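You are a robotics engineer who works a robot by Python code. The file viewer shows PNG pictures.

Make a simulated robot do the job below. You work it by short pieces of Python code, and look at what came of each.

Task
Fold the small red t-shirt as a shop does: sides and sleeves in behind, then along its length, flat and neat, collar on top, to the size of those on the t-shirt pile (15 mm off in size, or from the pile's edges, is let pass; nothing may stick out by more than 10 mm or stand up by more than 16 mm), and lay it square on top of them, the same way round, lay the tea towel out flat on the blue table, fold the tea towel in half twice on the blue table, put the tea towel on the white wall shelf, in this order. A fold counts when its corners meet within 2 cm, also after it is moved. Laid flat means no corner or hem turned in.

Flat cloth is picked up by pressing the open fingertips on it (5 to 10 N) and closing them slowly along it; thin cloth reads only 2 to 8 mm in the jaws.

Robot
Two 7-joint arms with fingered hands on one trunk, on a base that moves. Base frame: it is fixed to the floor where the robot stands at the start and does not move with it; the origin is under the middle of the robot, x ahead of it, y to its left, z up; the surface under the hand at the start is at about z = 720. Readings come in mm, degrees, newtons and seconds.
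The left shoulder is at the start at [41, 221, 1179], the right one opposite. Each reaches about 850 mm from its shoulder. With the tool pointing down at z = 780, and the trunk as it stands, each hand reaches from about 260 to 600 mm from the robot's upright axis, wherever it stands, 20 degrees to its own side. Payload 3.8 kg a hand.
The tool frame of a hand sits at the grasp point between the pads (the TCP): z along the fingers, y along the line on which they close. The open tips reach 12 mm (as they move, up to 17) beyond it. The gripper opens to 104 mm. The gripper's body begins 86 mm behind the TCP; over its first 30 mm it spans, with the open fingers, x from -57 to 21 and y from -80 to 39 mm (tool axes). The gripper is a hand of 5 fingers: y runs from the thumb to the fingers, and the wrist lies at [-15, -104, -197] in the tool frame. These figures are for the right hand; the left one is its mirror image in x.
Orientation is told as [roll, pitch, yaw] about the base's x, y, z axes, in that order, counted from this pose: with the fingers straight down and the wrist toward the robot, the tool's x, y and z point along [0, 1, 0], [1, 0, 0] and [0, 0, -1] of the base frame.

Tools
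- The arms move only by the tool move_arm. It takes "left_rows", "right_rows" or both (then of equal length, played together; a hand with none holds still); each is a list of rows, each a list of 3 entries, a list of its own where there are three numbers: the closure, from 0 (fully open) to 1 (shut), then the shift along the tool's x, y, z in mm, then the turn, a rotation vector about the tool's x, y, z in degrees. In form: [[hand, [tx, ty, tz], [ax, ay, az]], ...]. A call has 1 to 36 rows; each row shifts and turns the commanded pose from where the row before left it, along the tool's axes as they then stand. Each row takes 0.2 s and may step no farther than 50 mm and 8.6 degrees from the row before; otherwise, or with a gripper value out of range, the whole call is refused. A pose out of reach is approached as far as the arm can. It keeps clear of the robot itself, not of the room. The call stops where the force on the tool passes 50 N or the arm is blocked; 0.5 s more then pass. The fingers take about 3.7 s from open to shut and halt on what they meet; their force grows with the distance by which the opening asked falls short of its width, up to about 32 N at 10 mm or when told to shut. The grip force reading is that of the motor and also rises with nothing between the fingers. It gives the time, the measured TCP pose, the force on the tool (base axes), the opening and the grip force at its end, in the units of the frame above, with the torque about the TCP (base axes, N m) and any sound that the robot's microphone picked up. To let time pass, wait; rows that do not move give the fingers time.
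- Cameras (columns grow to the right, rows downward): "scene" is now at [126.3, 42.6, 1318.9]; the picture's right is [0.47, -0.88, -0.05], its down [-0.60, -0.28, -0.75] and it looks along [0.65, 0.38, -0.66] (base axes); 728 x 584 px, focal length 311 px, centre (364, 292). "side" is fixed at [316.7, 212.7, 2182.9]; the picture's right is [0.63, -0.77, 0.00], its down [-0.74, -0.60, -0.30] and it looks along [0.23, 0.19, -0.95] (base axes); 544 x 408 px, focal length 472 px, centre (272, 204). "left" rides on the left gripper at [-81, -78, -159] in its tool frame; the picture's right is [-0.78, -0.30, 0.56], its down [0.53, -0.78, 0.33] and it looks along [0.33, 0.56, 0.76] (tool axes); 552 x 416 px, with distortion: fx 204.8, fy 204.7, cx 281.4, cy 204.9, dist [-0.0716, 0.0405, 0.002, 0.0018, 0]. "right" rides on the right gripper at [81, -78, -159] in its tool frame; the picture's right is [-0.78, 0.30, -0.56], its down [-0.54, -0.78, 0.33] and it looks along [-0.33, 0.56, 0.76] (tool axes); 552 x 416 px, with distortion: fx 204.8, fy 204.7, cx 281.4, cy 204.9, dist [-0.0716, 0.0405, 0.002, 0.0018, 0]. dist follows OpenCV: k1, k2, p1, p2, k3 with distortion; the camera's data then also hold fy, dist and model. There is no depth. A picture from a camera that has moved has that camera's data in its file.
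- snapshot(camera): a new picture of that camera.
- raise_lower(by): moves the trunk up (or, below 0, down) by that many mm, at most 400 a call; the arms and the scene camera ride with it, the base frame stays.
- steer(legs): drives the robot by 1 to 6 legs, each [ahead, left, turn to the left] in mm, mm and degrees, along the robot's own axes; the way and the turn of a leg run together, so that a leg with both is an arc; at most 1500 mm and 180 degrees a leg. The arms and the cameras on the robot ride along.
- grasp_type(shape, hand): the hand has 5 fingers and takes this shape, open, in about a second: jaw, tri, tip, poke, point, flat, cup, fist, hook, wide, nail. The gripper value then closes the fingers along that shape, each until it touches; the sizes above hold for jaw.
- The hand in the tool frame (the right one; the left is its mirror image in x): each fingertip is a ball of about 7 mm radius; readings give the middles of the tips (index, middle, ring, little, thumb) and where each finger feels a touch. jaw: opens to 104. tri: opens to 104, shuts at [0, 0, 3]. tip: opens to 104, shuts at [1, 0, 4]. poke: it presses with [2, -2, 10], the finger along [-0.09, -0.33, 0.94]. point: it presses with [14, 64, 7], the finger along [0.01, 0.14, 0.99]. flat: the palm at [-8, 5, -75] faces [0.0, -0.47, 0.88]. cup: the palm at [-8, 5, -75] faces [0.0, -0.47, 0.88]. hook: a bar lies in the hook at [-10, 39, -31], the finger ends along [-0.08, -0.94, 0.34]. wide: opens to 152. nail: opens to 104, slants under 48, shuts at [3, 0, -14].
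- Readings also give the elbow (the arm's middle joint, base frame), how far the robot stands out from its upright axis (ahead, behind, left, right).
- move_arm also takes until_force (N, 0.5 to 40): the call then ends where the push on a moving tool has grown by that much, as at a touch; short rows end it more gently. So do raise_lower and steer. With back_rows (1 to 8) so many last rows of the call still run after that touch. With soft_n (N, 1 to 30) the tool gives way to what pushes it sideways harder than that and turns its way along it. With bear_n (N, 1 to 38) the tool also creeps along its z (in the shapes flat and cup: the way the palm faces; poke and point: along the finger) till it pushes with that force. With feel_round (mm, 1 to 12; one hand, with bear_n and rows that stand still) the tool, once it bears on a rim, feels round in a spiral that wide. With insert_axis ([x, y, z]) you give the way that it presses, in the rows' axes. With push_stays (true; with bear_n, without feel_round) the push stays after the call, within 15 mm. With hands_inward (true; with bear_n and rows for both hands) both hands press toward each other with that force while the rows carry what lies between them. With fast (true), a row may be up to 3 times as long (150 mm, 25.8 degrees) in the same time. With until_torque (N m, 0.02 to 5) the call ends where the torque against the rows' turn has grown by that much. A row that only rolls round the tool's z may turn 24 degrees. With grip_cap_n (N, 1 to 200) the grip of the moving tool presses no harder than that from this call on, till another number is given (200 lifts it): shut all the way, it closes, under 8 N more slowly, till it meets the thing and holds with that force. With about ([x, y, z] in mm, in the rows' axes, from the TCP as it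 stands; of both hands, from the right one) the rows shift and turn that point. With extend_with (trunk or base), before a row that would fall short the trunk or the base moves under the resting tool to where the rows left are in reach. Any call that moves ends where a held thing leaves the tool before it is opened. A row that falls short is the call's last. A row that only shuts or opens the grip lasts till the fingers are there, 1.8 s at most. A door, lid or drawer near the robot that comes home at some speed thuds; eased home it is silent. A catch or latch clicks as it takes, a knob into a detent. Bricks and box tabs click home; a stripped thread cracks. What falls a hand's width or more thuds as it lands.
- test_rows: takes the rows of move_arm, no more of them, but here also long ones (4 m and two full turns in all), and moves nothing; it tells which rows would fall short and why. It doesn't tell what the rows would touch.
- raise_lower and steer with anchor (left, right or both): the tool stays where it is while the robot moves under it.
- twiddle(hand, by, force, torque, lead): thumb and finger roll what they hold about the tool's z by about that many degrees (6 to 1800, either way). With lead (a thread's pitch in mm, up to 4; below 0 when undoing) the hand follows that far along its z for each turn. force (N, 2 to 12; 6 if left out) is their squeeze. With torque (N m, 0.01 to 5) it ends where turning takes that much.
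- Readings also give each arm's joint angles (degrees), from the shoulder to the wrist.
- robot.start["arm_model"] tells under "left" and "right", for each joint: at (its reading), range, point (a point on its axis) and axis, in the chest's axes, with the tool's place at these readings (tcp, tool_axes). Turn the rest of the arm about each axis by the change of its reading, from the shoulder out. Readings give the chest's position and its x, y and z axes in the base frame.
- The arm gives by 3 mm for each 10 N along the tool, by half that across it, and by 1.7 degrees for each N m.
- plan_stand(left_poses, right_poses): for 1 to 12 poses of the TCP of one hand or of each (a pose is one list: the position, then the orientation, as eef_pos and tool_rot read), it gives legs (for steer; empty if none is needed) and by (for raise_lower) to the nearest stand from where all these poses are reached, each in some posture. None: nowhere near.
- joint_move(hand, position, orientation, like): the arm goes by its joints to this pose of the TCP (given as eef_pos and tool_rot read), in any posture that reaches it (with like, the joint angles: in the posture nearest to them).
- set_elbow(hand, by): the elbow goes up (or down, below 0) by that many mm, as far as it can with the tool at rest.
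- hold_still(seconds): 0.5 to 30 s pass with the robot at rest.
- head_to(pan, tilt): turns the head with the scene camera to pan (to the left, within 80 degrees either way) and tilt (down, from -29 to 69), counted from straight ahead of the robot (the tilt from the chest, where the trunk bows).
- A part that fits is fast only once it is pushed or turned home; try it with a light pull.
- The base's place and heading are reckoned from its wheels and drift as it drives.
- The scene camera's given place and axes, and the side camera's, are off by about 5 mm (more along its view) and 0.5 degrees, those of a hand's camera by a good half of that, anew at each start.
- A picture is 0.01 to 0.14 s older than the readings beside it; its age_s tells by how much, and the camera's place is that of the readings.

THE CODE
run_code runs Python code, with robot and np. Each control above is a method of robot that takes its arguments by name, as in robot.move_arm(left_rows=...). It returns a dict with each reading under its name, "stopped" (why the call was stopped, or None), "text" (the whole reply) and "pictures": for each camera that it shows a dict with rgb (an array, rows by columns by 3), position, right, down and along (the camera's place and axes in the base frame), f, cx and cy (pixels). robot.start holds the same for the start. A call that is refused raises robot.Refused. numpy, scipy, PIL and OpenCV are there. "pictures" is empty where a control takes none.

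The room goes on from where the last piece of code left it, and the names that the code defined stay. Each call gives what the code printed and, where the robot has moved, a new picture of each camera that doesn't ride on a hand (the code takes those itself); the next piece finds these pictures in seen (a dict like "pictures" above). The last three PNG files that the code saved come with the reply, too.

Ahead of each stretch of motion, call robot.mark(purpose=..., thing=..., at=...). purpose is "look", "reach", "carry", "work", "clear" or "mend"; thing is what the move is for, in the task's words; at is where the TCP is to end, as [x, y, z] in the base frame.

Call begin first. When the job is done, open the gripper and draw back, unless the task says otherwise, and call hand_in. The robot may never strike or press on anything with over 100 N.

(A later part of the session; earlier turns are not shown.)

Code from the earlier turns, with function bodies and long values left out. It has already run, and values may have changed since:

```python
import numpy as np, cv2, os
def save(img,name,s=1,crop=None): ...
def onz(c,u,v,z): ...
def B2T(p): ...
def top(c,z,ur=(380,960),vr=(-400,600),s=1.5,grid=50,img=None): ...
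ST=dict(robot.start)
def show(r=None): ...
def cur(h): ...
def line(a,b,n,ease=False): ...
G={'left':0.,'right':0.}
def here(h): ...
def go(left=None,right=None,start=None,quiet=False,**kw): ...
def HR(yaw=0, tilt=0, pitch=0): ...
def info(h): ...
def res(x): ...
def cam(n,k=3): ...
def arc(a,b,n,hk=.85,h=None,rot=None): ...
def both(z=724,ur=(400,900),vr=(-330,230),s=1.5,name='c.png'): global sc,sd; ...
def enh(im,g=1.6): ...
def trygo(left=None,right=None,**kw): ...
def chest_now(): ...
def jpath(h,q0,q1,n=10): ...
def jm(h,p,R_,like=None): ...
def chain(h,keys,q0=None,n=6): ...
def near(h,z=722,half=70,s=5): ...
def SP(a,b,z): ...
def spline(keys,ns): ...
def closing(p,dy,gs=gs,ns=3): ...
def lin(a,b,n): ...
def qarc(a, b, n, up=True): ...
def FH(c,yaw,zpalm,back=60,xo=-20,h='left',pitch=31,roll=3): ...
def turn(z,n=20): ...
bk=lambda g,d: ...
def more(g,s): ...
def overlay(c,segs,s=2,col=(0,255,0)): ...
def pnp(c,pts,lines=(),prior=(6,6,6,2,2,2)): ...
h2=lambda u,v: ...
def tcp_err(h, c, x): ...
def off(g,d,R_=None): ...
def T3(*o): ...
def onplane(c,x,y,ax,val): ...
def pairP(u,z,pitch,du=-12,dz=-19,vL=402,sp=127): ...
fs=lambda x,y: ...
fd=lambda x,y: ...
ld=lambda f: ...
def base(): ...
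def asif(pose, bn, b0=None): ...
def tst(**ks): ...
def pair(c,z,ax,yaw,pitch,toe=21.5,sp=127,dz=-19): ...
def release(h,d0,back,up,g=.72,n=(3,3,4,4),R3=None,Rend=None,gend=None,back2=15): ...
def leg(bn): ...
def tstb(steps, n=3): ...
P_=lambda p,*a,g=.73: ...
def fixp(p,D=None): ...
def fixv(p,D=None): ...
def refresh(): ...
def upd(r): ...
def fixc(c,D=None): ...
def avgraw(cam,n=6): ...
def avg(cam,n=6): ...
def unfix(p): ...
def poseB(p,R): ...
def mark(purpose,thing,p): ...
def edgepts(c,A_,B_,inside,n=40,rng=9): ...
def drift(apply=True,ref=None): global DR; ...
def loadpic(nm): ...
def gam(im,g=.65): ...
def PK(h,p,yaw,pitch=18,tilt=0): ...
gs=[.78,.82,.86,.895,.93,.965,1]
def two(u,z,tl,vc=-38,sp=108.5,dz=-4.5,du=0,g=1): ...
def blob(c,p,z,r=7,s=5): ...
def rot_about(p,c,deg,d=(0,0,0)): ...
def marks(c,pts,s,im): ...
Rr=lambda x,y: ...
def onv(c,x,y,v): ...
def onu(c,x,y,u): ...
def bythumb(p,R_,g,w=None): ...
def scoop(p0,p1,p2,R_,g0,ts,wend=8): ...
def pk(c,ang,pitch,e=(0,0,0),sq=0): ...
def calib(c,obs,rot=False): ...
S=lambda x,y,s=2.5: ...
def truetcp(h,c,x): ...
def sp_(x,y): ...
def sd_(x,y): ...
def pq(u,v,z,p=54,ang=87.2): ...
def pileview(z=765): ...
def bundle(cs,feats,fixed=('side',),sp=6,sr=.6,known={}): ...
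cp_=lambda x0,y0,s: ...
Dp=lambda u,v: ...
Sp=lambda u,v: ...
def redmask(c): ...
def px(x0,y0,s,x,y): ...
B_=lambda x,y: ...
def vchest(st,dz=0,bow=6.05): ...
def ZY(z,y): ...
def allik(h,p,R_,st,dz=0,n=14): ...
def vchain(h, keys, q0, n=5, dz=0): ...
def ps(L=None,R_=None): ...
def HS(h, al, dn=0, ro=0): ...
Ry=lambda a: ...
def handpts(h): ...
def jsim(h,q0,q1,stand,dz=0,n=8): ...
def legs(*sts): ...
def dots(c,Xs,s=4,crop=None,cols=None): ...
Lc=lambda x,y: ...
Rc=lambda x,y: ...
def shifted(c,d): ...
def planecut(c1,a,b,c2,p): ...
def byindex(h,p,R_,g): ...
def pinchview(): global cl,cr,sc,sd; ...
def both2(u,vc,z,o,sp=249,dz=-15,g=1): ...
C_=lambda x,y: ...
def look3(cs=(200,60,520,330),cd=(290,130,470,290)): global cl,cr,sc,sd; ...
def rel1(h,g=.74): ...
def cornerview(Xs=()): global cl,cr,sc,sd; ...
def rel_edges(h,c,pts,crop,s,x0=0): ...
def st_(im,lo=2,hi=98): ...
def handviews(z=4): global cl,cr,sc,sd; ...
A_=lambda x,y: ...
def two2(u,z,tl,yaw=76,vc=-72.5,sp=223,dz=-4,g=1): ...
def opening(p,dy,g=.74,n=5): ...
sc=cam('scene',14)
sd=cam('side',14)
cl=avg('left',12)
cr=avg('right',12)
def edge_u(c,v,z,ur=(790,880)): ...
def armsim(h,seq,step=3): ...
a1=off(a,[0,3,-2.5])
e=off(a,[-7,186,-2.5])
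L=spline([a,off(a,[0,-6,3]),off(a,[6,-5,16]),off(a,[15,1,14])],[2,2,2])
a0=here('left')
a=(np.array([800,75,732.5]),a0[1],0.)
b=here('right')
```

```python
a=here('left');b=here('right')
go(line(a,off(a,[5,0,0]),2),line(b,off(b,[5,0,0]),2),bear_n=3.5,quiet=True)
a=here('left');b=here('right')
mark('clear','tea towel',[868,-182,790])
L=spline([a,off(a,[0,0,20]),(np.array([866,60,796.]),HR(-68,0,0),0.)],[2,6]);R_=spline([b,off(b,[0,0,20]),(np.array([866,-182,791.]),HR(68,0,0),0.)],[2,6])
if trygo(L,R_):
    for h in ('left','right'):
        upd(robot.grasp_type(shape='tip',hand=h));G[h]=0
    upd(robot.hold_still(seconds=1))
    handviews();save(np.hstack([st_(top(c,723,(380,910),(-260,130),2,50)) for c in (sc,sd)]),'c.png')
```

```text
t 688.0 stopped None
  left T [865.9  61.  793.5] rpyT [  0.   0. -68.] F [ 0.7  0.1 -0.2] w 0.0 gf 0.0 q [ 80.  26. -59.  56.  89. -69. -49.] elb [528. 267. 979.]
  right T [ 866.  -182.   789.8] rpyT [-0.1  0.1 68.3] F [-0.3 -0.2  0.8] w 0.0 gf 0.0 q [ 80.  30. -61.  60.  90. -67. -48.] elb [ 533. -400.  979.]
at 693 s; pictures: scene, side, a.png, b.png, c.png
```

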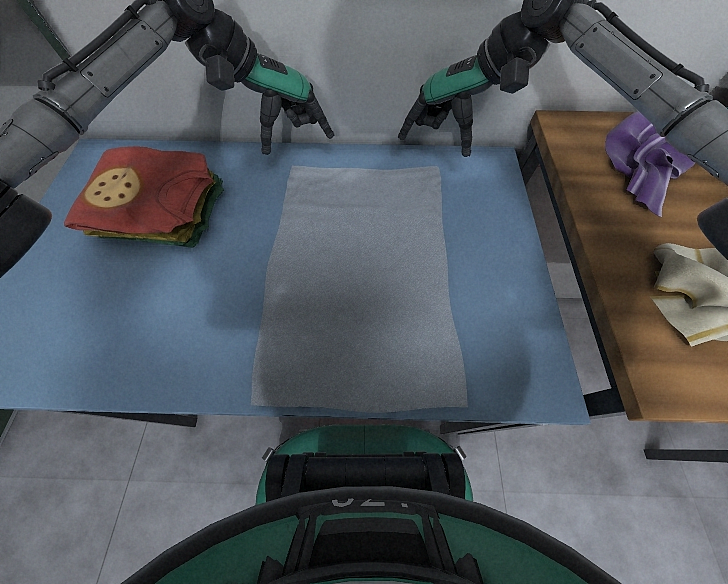

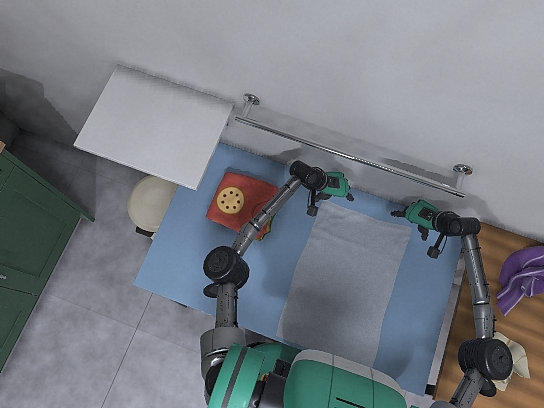

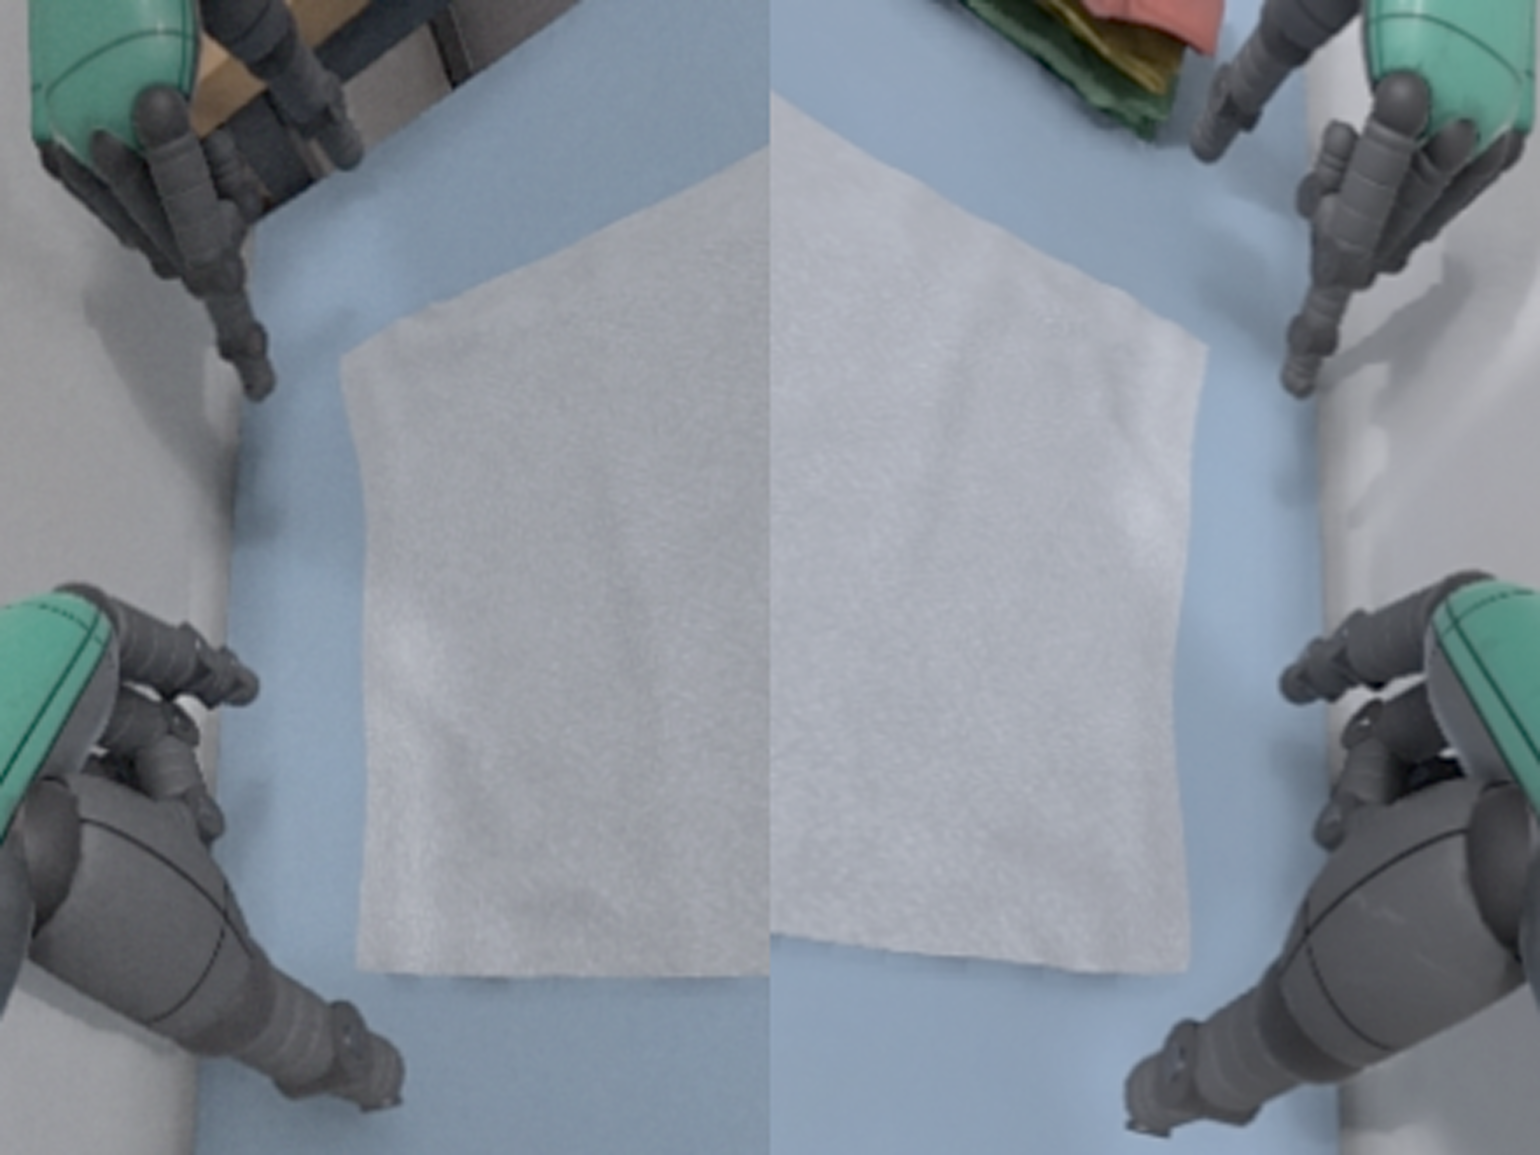

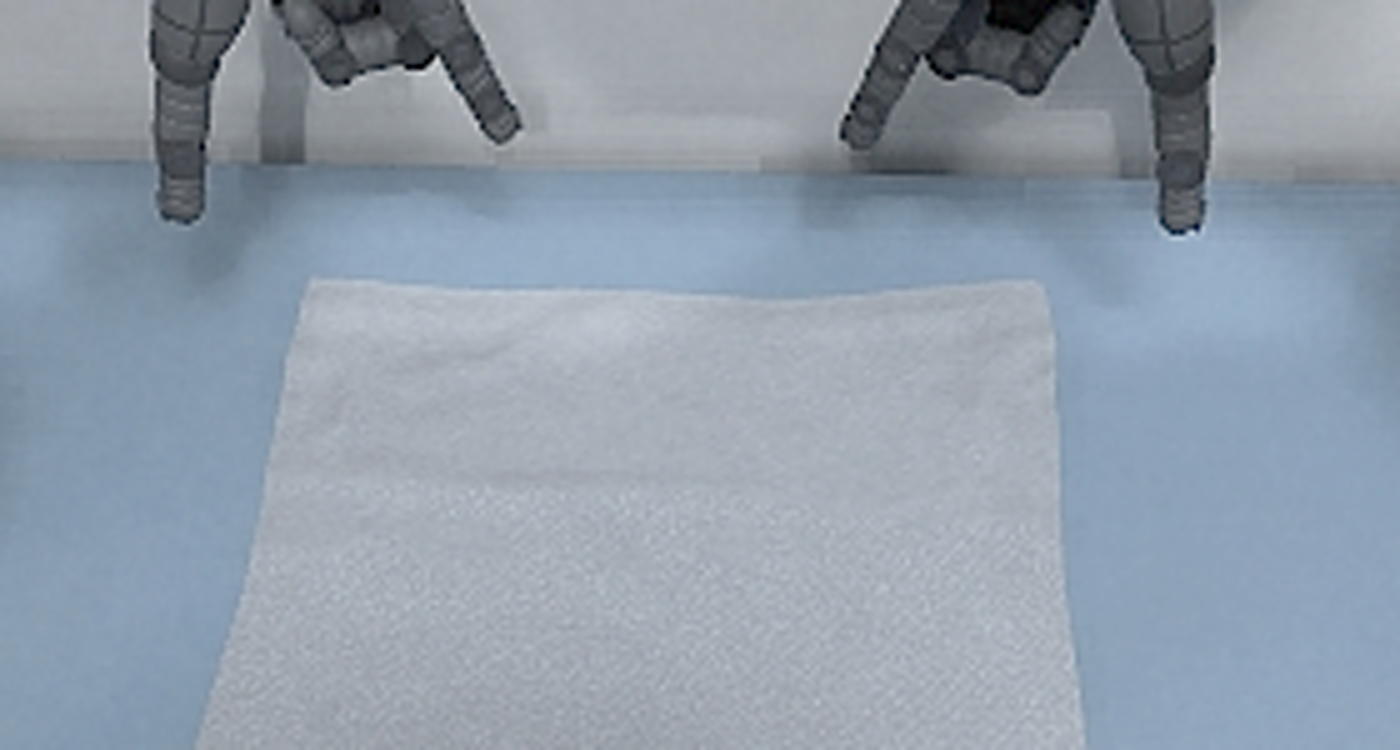

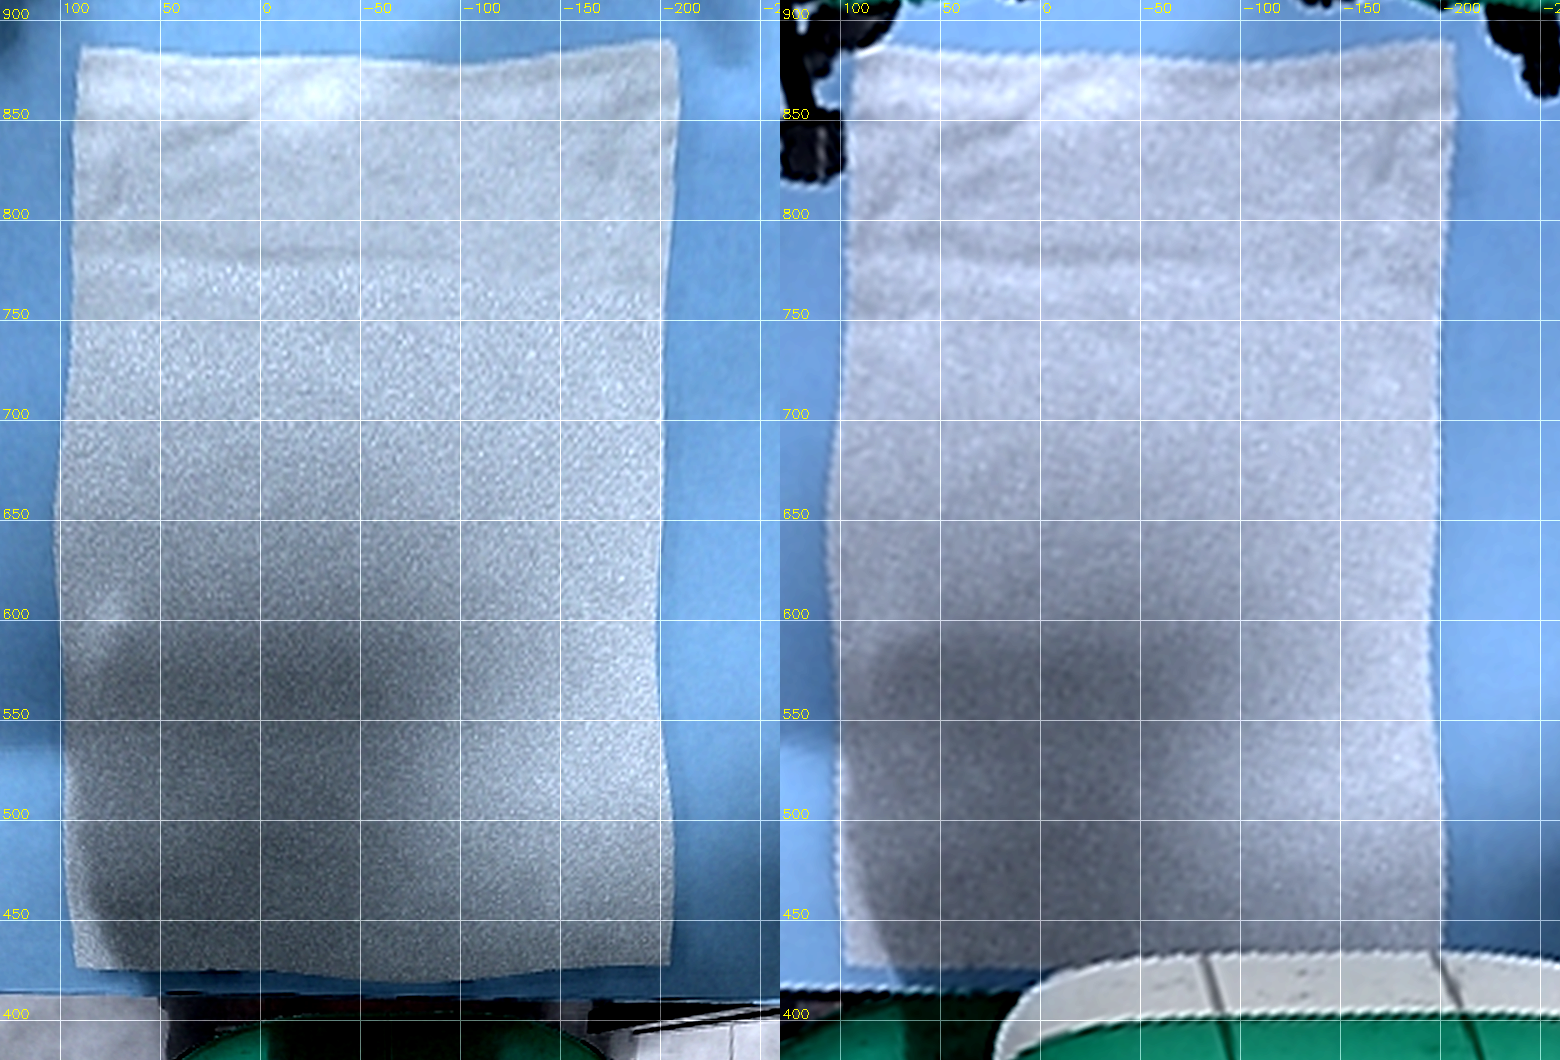

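```python
cL_=B2T(onz(cl,*px(200,0,3.5,358,970),724.5))-[2.7,-2.5,0];cR__=B2T(onz(cr,*px(140,0,3.5,417,972),720.5))-[-3.7,-.8,0]
hL=B2T(onz(cl,*px(200,0,3.5,366,830),724.5))-[2.7,-2.5,0];hR=B2T(onz(cr,*px(140,0,3.5,411,830),720.5))-[-3.7,-.8,0]
print(cL_.round(1),hL.round(1),cR__.round(1),hR.round(1))
YW=70
def fp(u,z,tl,vc=-56,sp=224,dz=-4,g=1,du=0):
    return (np.array([u+du,vc+sp/2,z-dz/2]),Ry(-tl)@HR(-YW,0,0),g),(np.array([u-du,vc-sp/2,z+dz/2]),Ry(-tl)@HR(YW,0,0),g)
def hp2(h):
    s=1 if h=='right' else -1
    P=[[0,8,4,8],[0,-8,2,8],[5,25,-25,10],[10,35,-70,14],[-45,35,-70,14],[-40,20,-25,10],[0,-25,-22,10],[3,-48,-50,14],[5,-55,-90,20],[-15,-45,-125,45],[-15,-75,-160,42],[-15,-104,-197,48],[81,-78,-159,28],[40,-90,-178,12]]
    P=np.array(P,float);P[:,0]*=s;return P
def tabclear(h,p,R_,ue=411,zt=722):
    P=hp2(h);X=p+P[:,:3]@R_.T;du=np.maximum(ue-X[:,0],0);dz=np.maximum(X[:,2]-zt,0)
    d=np.where((du==0)&(dz==0),np.maximum(ue-X[:,0],X[:,2]-zt),np.hypot(du,dz))-P[:,3];i=d.argmin();return round(d[i]),int(i)
for k in ((800,845,35),(600,845,35),(545,822,55),(490,785,75),(455,757,95),(446,750,104),(446,745,100),(446,750,112)):
    print(k,tabclear('right',*fp(*k)[1][:2]))
b_=tuple(base());sb=(0,b_[1],b_[2])
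print(tstb([(b_,*fp(875,732,0)),(b_,*fp(800,845,35)),(b_,*fp(800,845,35))],3))
print(tstb([(sb,*fp(600,845,35)),(sb,*fp(545,822,55)),(sb,*fp(490,785,75)),(sb,*fp(446,750,104)),(sb,*fp(395,755,95))],4))
```

```text
[883.6  88.8 724.5] [879.1  40.2 724.5] [ 887.1 -209.2  720.5] [ 883.3 -160.2  720.5]
(800, 845, 35) (110, 1)
(600, 845, 35) (110, 1)
(545, 822, 55) (87, 1)
(490, 785, 75) (41, 7)
(455, 757, 95) (-4, 7)
(446, 750, 104) (-5, 7)
(446, 745, 100) (-3, 7)
(446, 750, 112) (-10, 7)
every row is in reach
every row is in reach
at 695 s; pictures: scene, side
```

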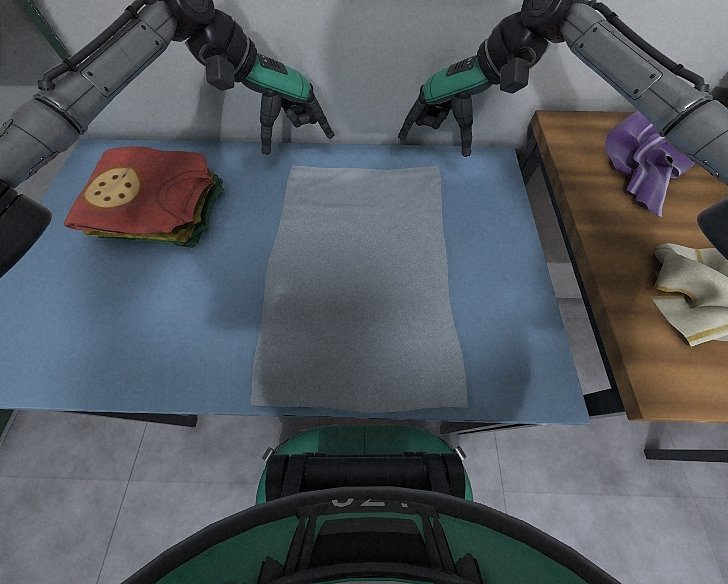

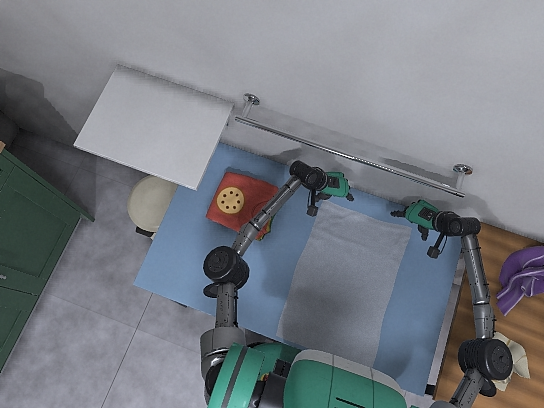

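```python
YW=80
a=(np.array([869.5,61,739.]),HR(-YW,0,0),.74);b=(np.array([873,-181,734.]),HR(YW,0,0),.74)
def narrow(h,t,n=14):
    o=line(here(h),t,n,True);return [(p,R_,round(min(.74,.74*(i+1)/(n-3)),3)) for i,(p,R_,g) in enumerate(o)]
mark('reach','tea towel',b[0])
if trygo(narrow('left',a),narrow('right',b)):
    r=go([a]*5,[b]*5,bear_n=6);handviews()
```

```text
t 698.6 stopped None
  left T [869.1  60.9 739.1] rpyT [ -0.3   0.  -80. ] F [ 0.7  0.2 -0.1] w 24.2 gf 0.0 q [ 81.  15. -58.  34.  92. -73. -74.] elb [544. 216. 977.]
  right T [ 872.6 -180.6  734. ] rpyT [ 0.  -0.1 80. ] F [-0.1  0.3  0.7] w 25.0 gf 0.0 q [ 80.  19. -59.  38.  94. -71. -72.] elb [ 548. -349.  972.]
t 700.0 stopped None
  left T [869.8  60.9 735. ] rpyT [  0.3  -0.2 -80. ] F [ 0.1 -0.3  5.5] w 25.4 gf 0.0 q [ 80.  15. -58.  34.  92. -72. -75.] elb [543. 214. 975.]
  right T [ 873.  -180.9  729. ] rpyT [-0.2  0.  79.9] F [-0.2  0.4  6.1] w 27.3 gf 0.0 q [ 80.  18. -59.  36.  94. -71. -73.] elb [ 549. -345.  971.]
at 700 s; pictures: scene, side, a.png, b.png
```

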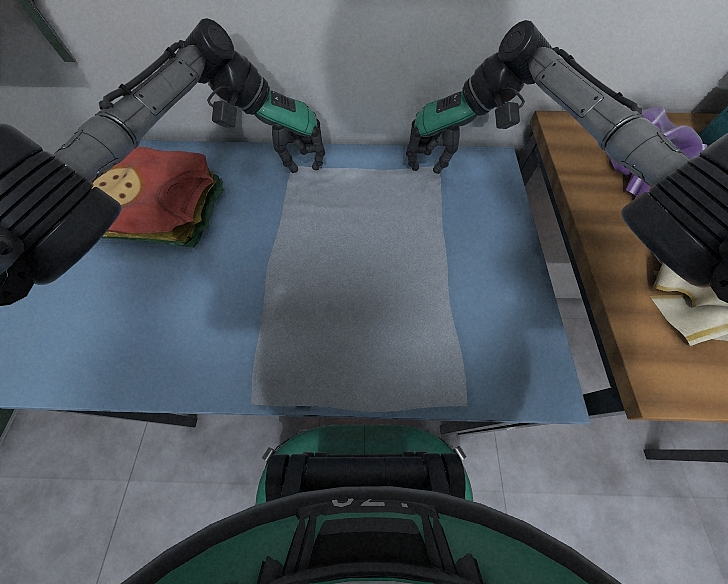

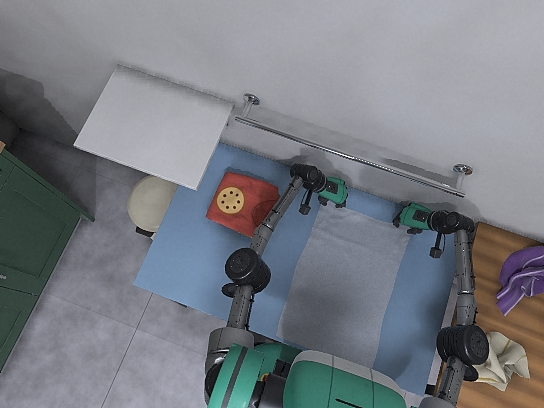

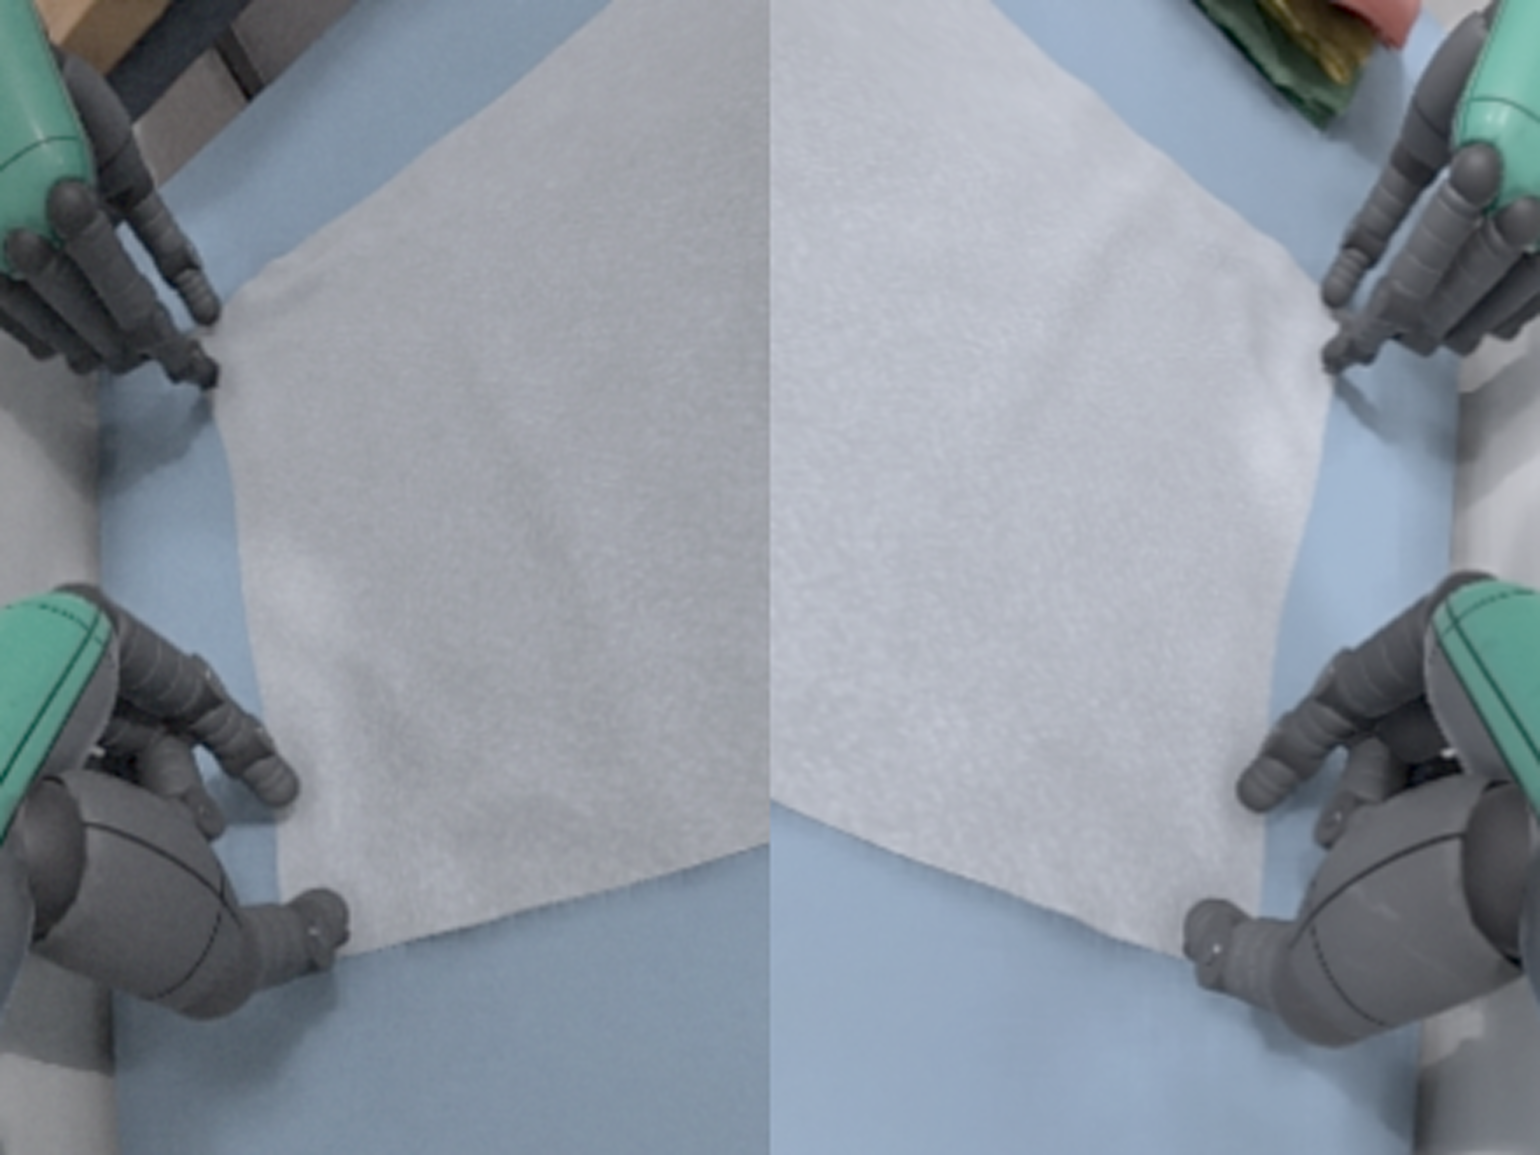

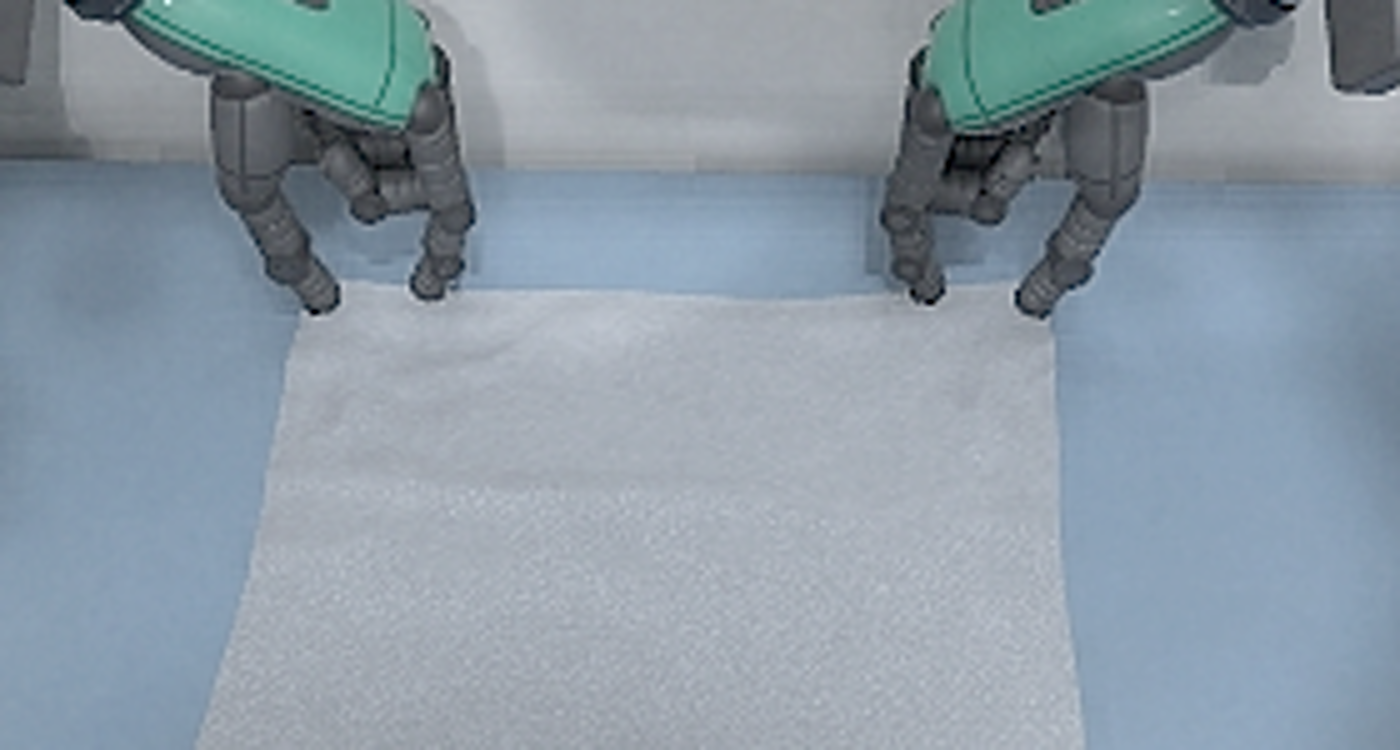

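```python
show()
a1=here('left');b1=here('right')
go(closing(a1,11),closing(b1,11),bear_n=6)
info('left');info('right')
handviews()
save(top(sc,722,(380,960),(-300,200),1.5),'c.png')
```

```text
t 700.0 stopped None
  left T [869.8  60.9 735. ] rpyT [  0.3  -0.2 -80. ] F [ 0.1 -0.3  5.5] w 25.4 gf 0.0 q [ 80.  15. -58.  34.  92. -72. -75.] elb [543. 214. 975.]
  right T [ 873.  -180.9  729. ] rpyT [-0.2  0.  79.9] F [-0.2  0.4  6.1] w 27.3 gf 0.0 q [ 80.  18. -59.  36.  94. -71. -73.] elb [ 549. -345.  971.]
t 702.4 stopped None
  left T [871.6  50.6 733. ] rpyT [  0.3  -0.1 -80. ] F [-0.5  1.2  6.6] w 5.9 gf 32.0 q [ 81.  13. -57.  32.  92. -72. -75.] elb [546. 204. 977.]
  right T [ 874.5 -169.9  727.5] rpyT [-0.2 -0.2 80. ] F [ 0.6 -0.3  6.6] w 8.2 gf 32.4 q [ 80.  16. -59.  34.  94. -70. -73.] elb [ 551. -336.  972.]
  left Ftool [-0.3 -1.3 -6.6] Mtool [-0.076 -0.111  0.029] tips [[-1.7, 6.3, 2.4], [-1.5, -6.7, 0.8]] tipz [730.6 732.2] touch [[-5.4, 7.1, 10.8], None, None, None, None]
  right Ftool [-0.7 -0.2 -6.6] Mtool [ 0.084 -0.017  0.01 ] tips [[0.6, 7.8, 3.2], [0.8, -5.2, 0.9]] tipz [724.3 726.6] touch [[3.0, 9.0, 11.0], None, None, None, None]
at 702 s; pictures: scene, side, a.png, b.png, c.png
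```

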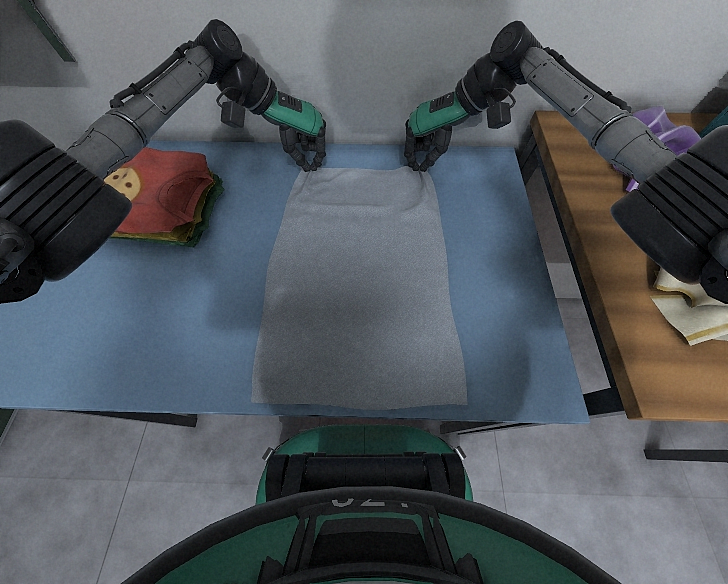

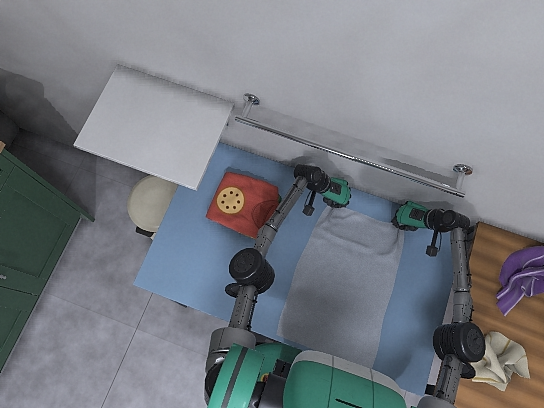

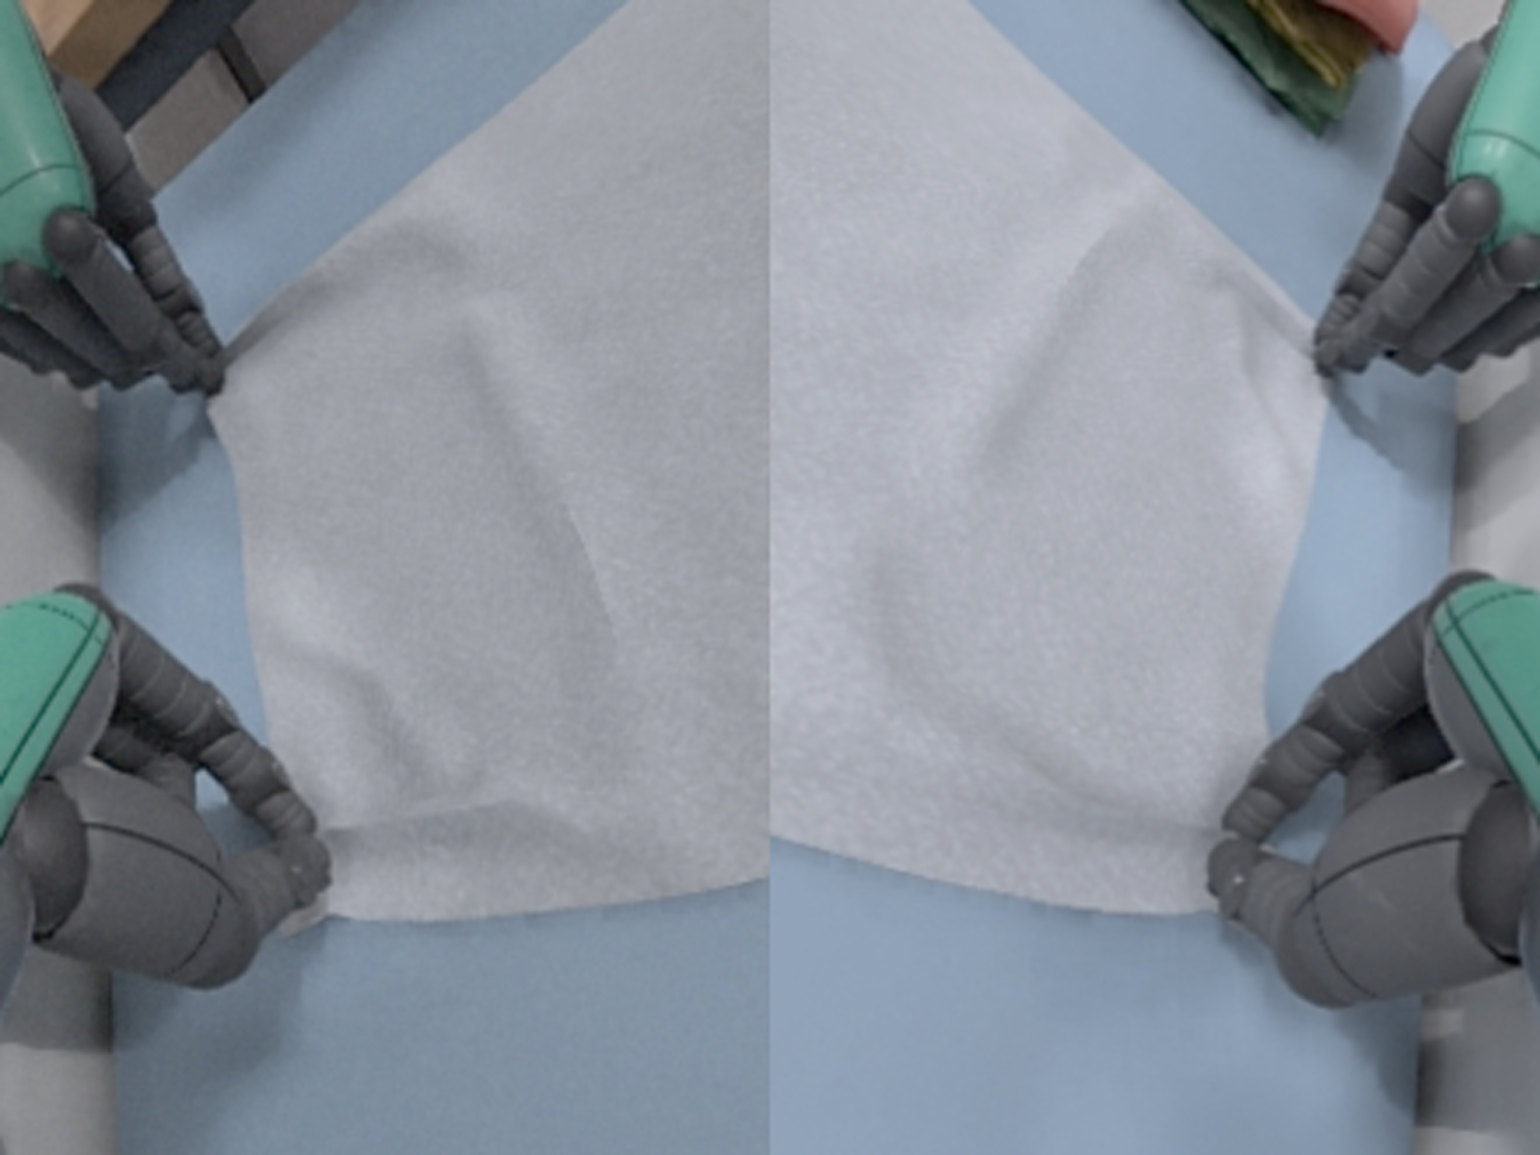

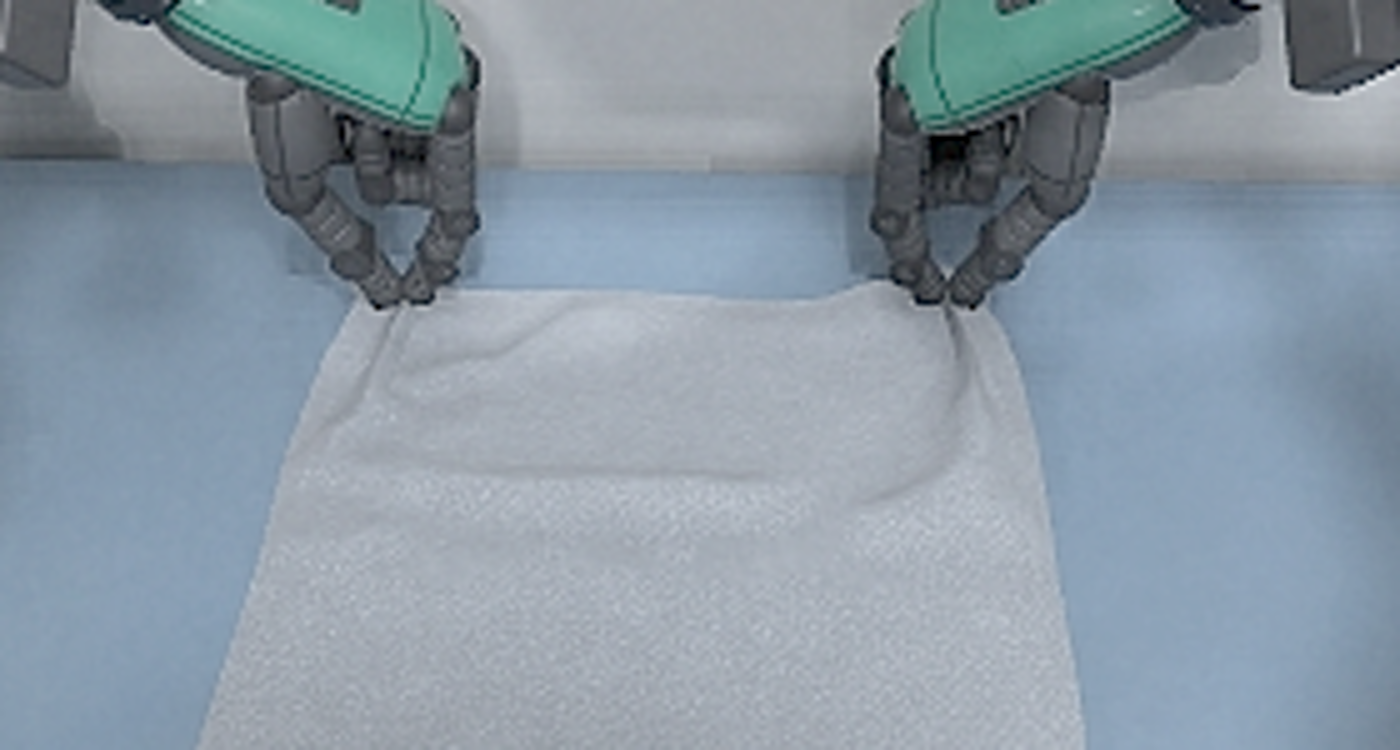

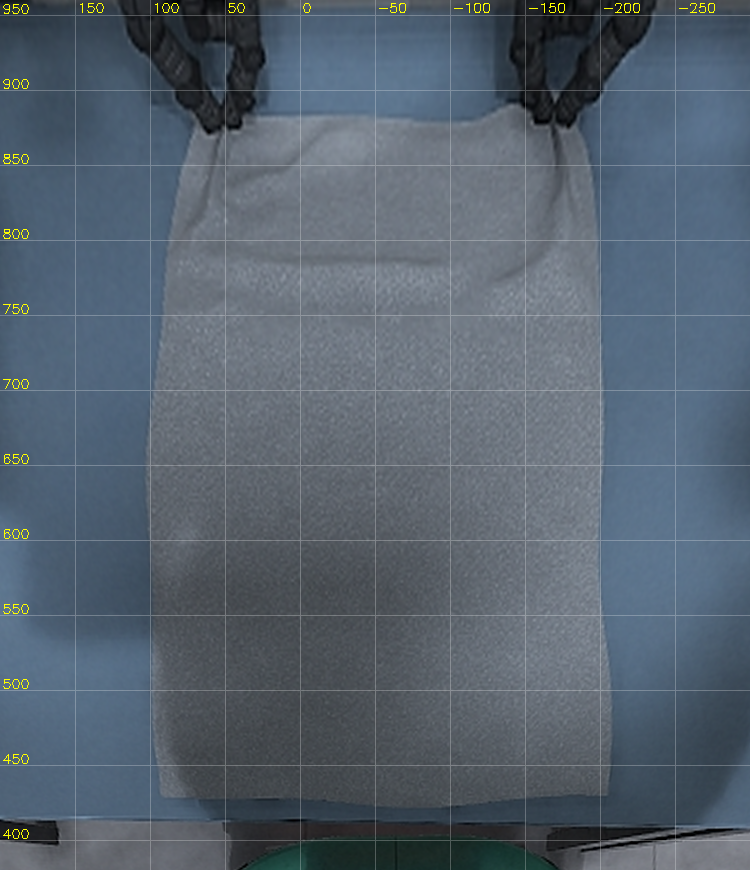

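```python
a1=here('left');b1=here('right')
YW=80
k0=(a1,b1)
k1=fp(862,765,6,vc=-59.5,sp=221,dz=-5)
k2=fp(800,845,35,vc=-58,sp=223,dz=-5)
L=spline([k0[0],k1[0],k2[0]],[3,6]);R_=spline([k0[1],k1[1],k2[1]],[3,6])
mark('work','tea towel: first fold',[446,54,750])
r=trygo(L,R_)
if r is not None and not r['stopped']:
    sc=cam('scene',3);save(dots(sc,[],4,(210,90,530,330)),'a.png')
    print(ST['left_grip_width'],ST['right_grip_width'],base())
    b=base();print(legs((b[0]-200,b[1],b[2])))
```

```text
t 703.5 stopped stopped in row 4 (left hand): the held thing left the tool; the commanded pose is now the measured one
  left T [862.5  50.4 764.3] rpyT [  6.3  -0.7 -80. ] F [ 0.5  0.  -0.1] w 0.0 gf 20.4 q [ 77.  24. -57.  56.  88. -68. -64.] elb [524. 259. 962.]
  right T [ 862.1 -170.7  760.2] rpyT [-6.  -0.6 79.9] F [-0.2  0.7 -0.1] w 8.2 gf 32.5 q [ 76.  28. -59.  59.  90. -66. -62.] elb [ 530. -392.  962.]
at 704 s; pictures: scene, side
```

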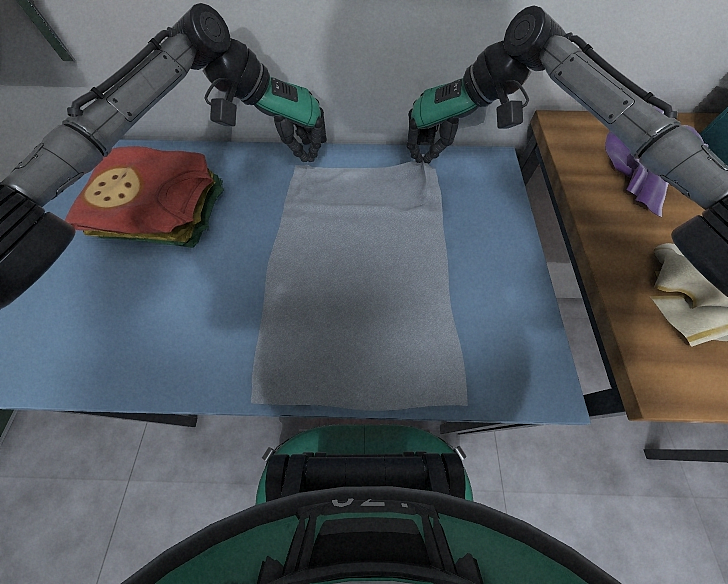

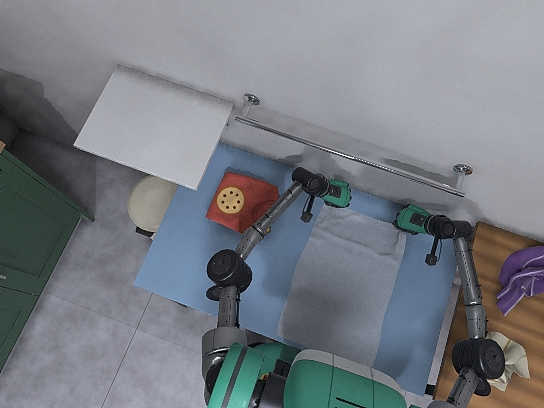

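```python
handviews()
save(top(sc,722,(740,960),(-260,160),3),'c.png')
info('left');info('right')
print(gs)
```

```text
left Ftool [0.5 0.1 0.2] Mtool [-0.021 -0.068  0.017] tips [[-1.3, 6.3, 4.5], [0.1, -4.7, 2.9]] tipz [759.8 761.4] touch None
  right Ftool [0.3 0.7 0.1] Mtool [ 0.097 -0.025  0.01 ] tips [[0.6, 7.8, 3.2], [0.8, -5.2, 0.9]] tipz [757.  759.2] touch None
[0.78, 0.82, 0.86, 0.895, 0.93, 0.965, 1]
at 704 s; pictures: a.png, b.png, c.png
```

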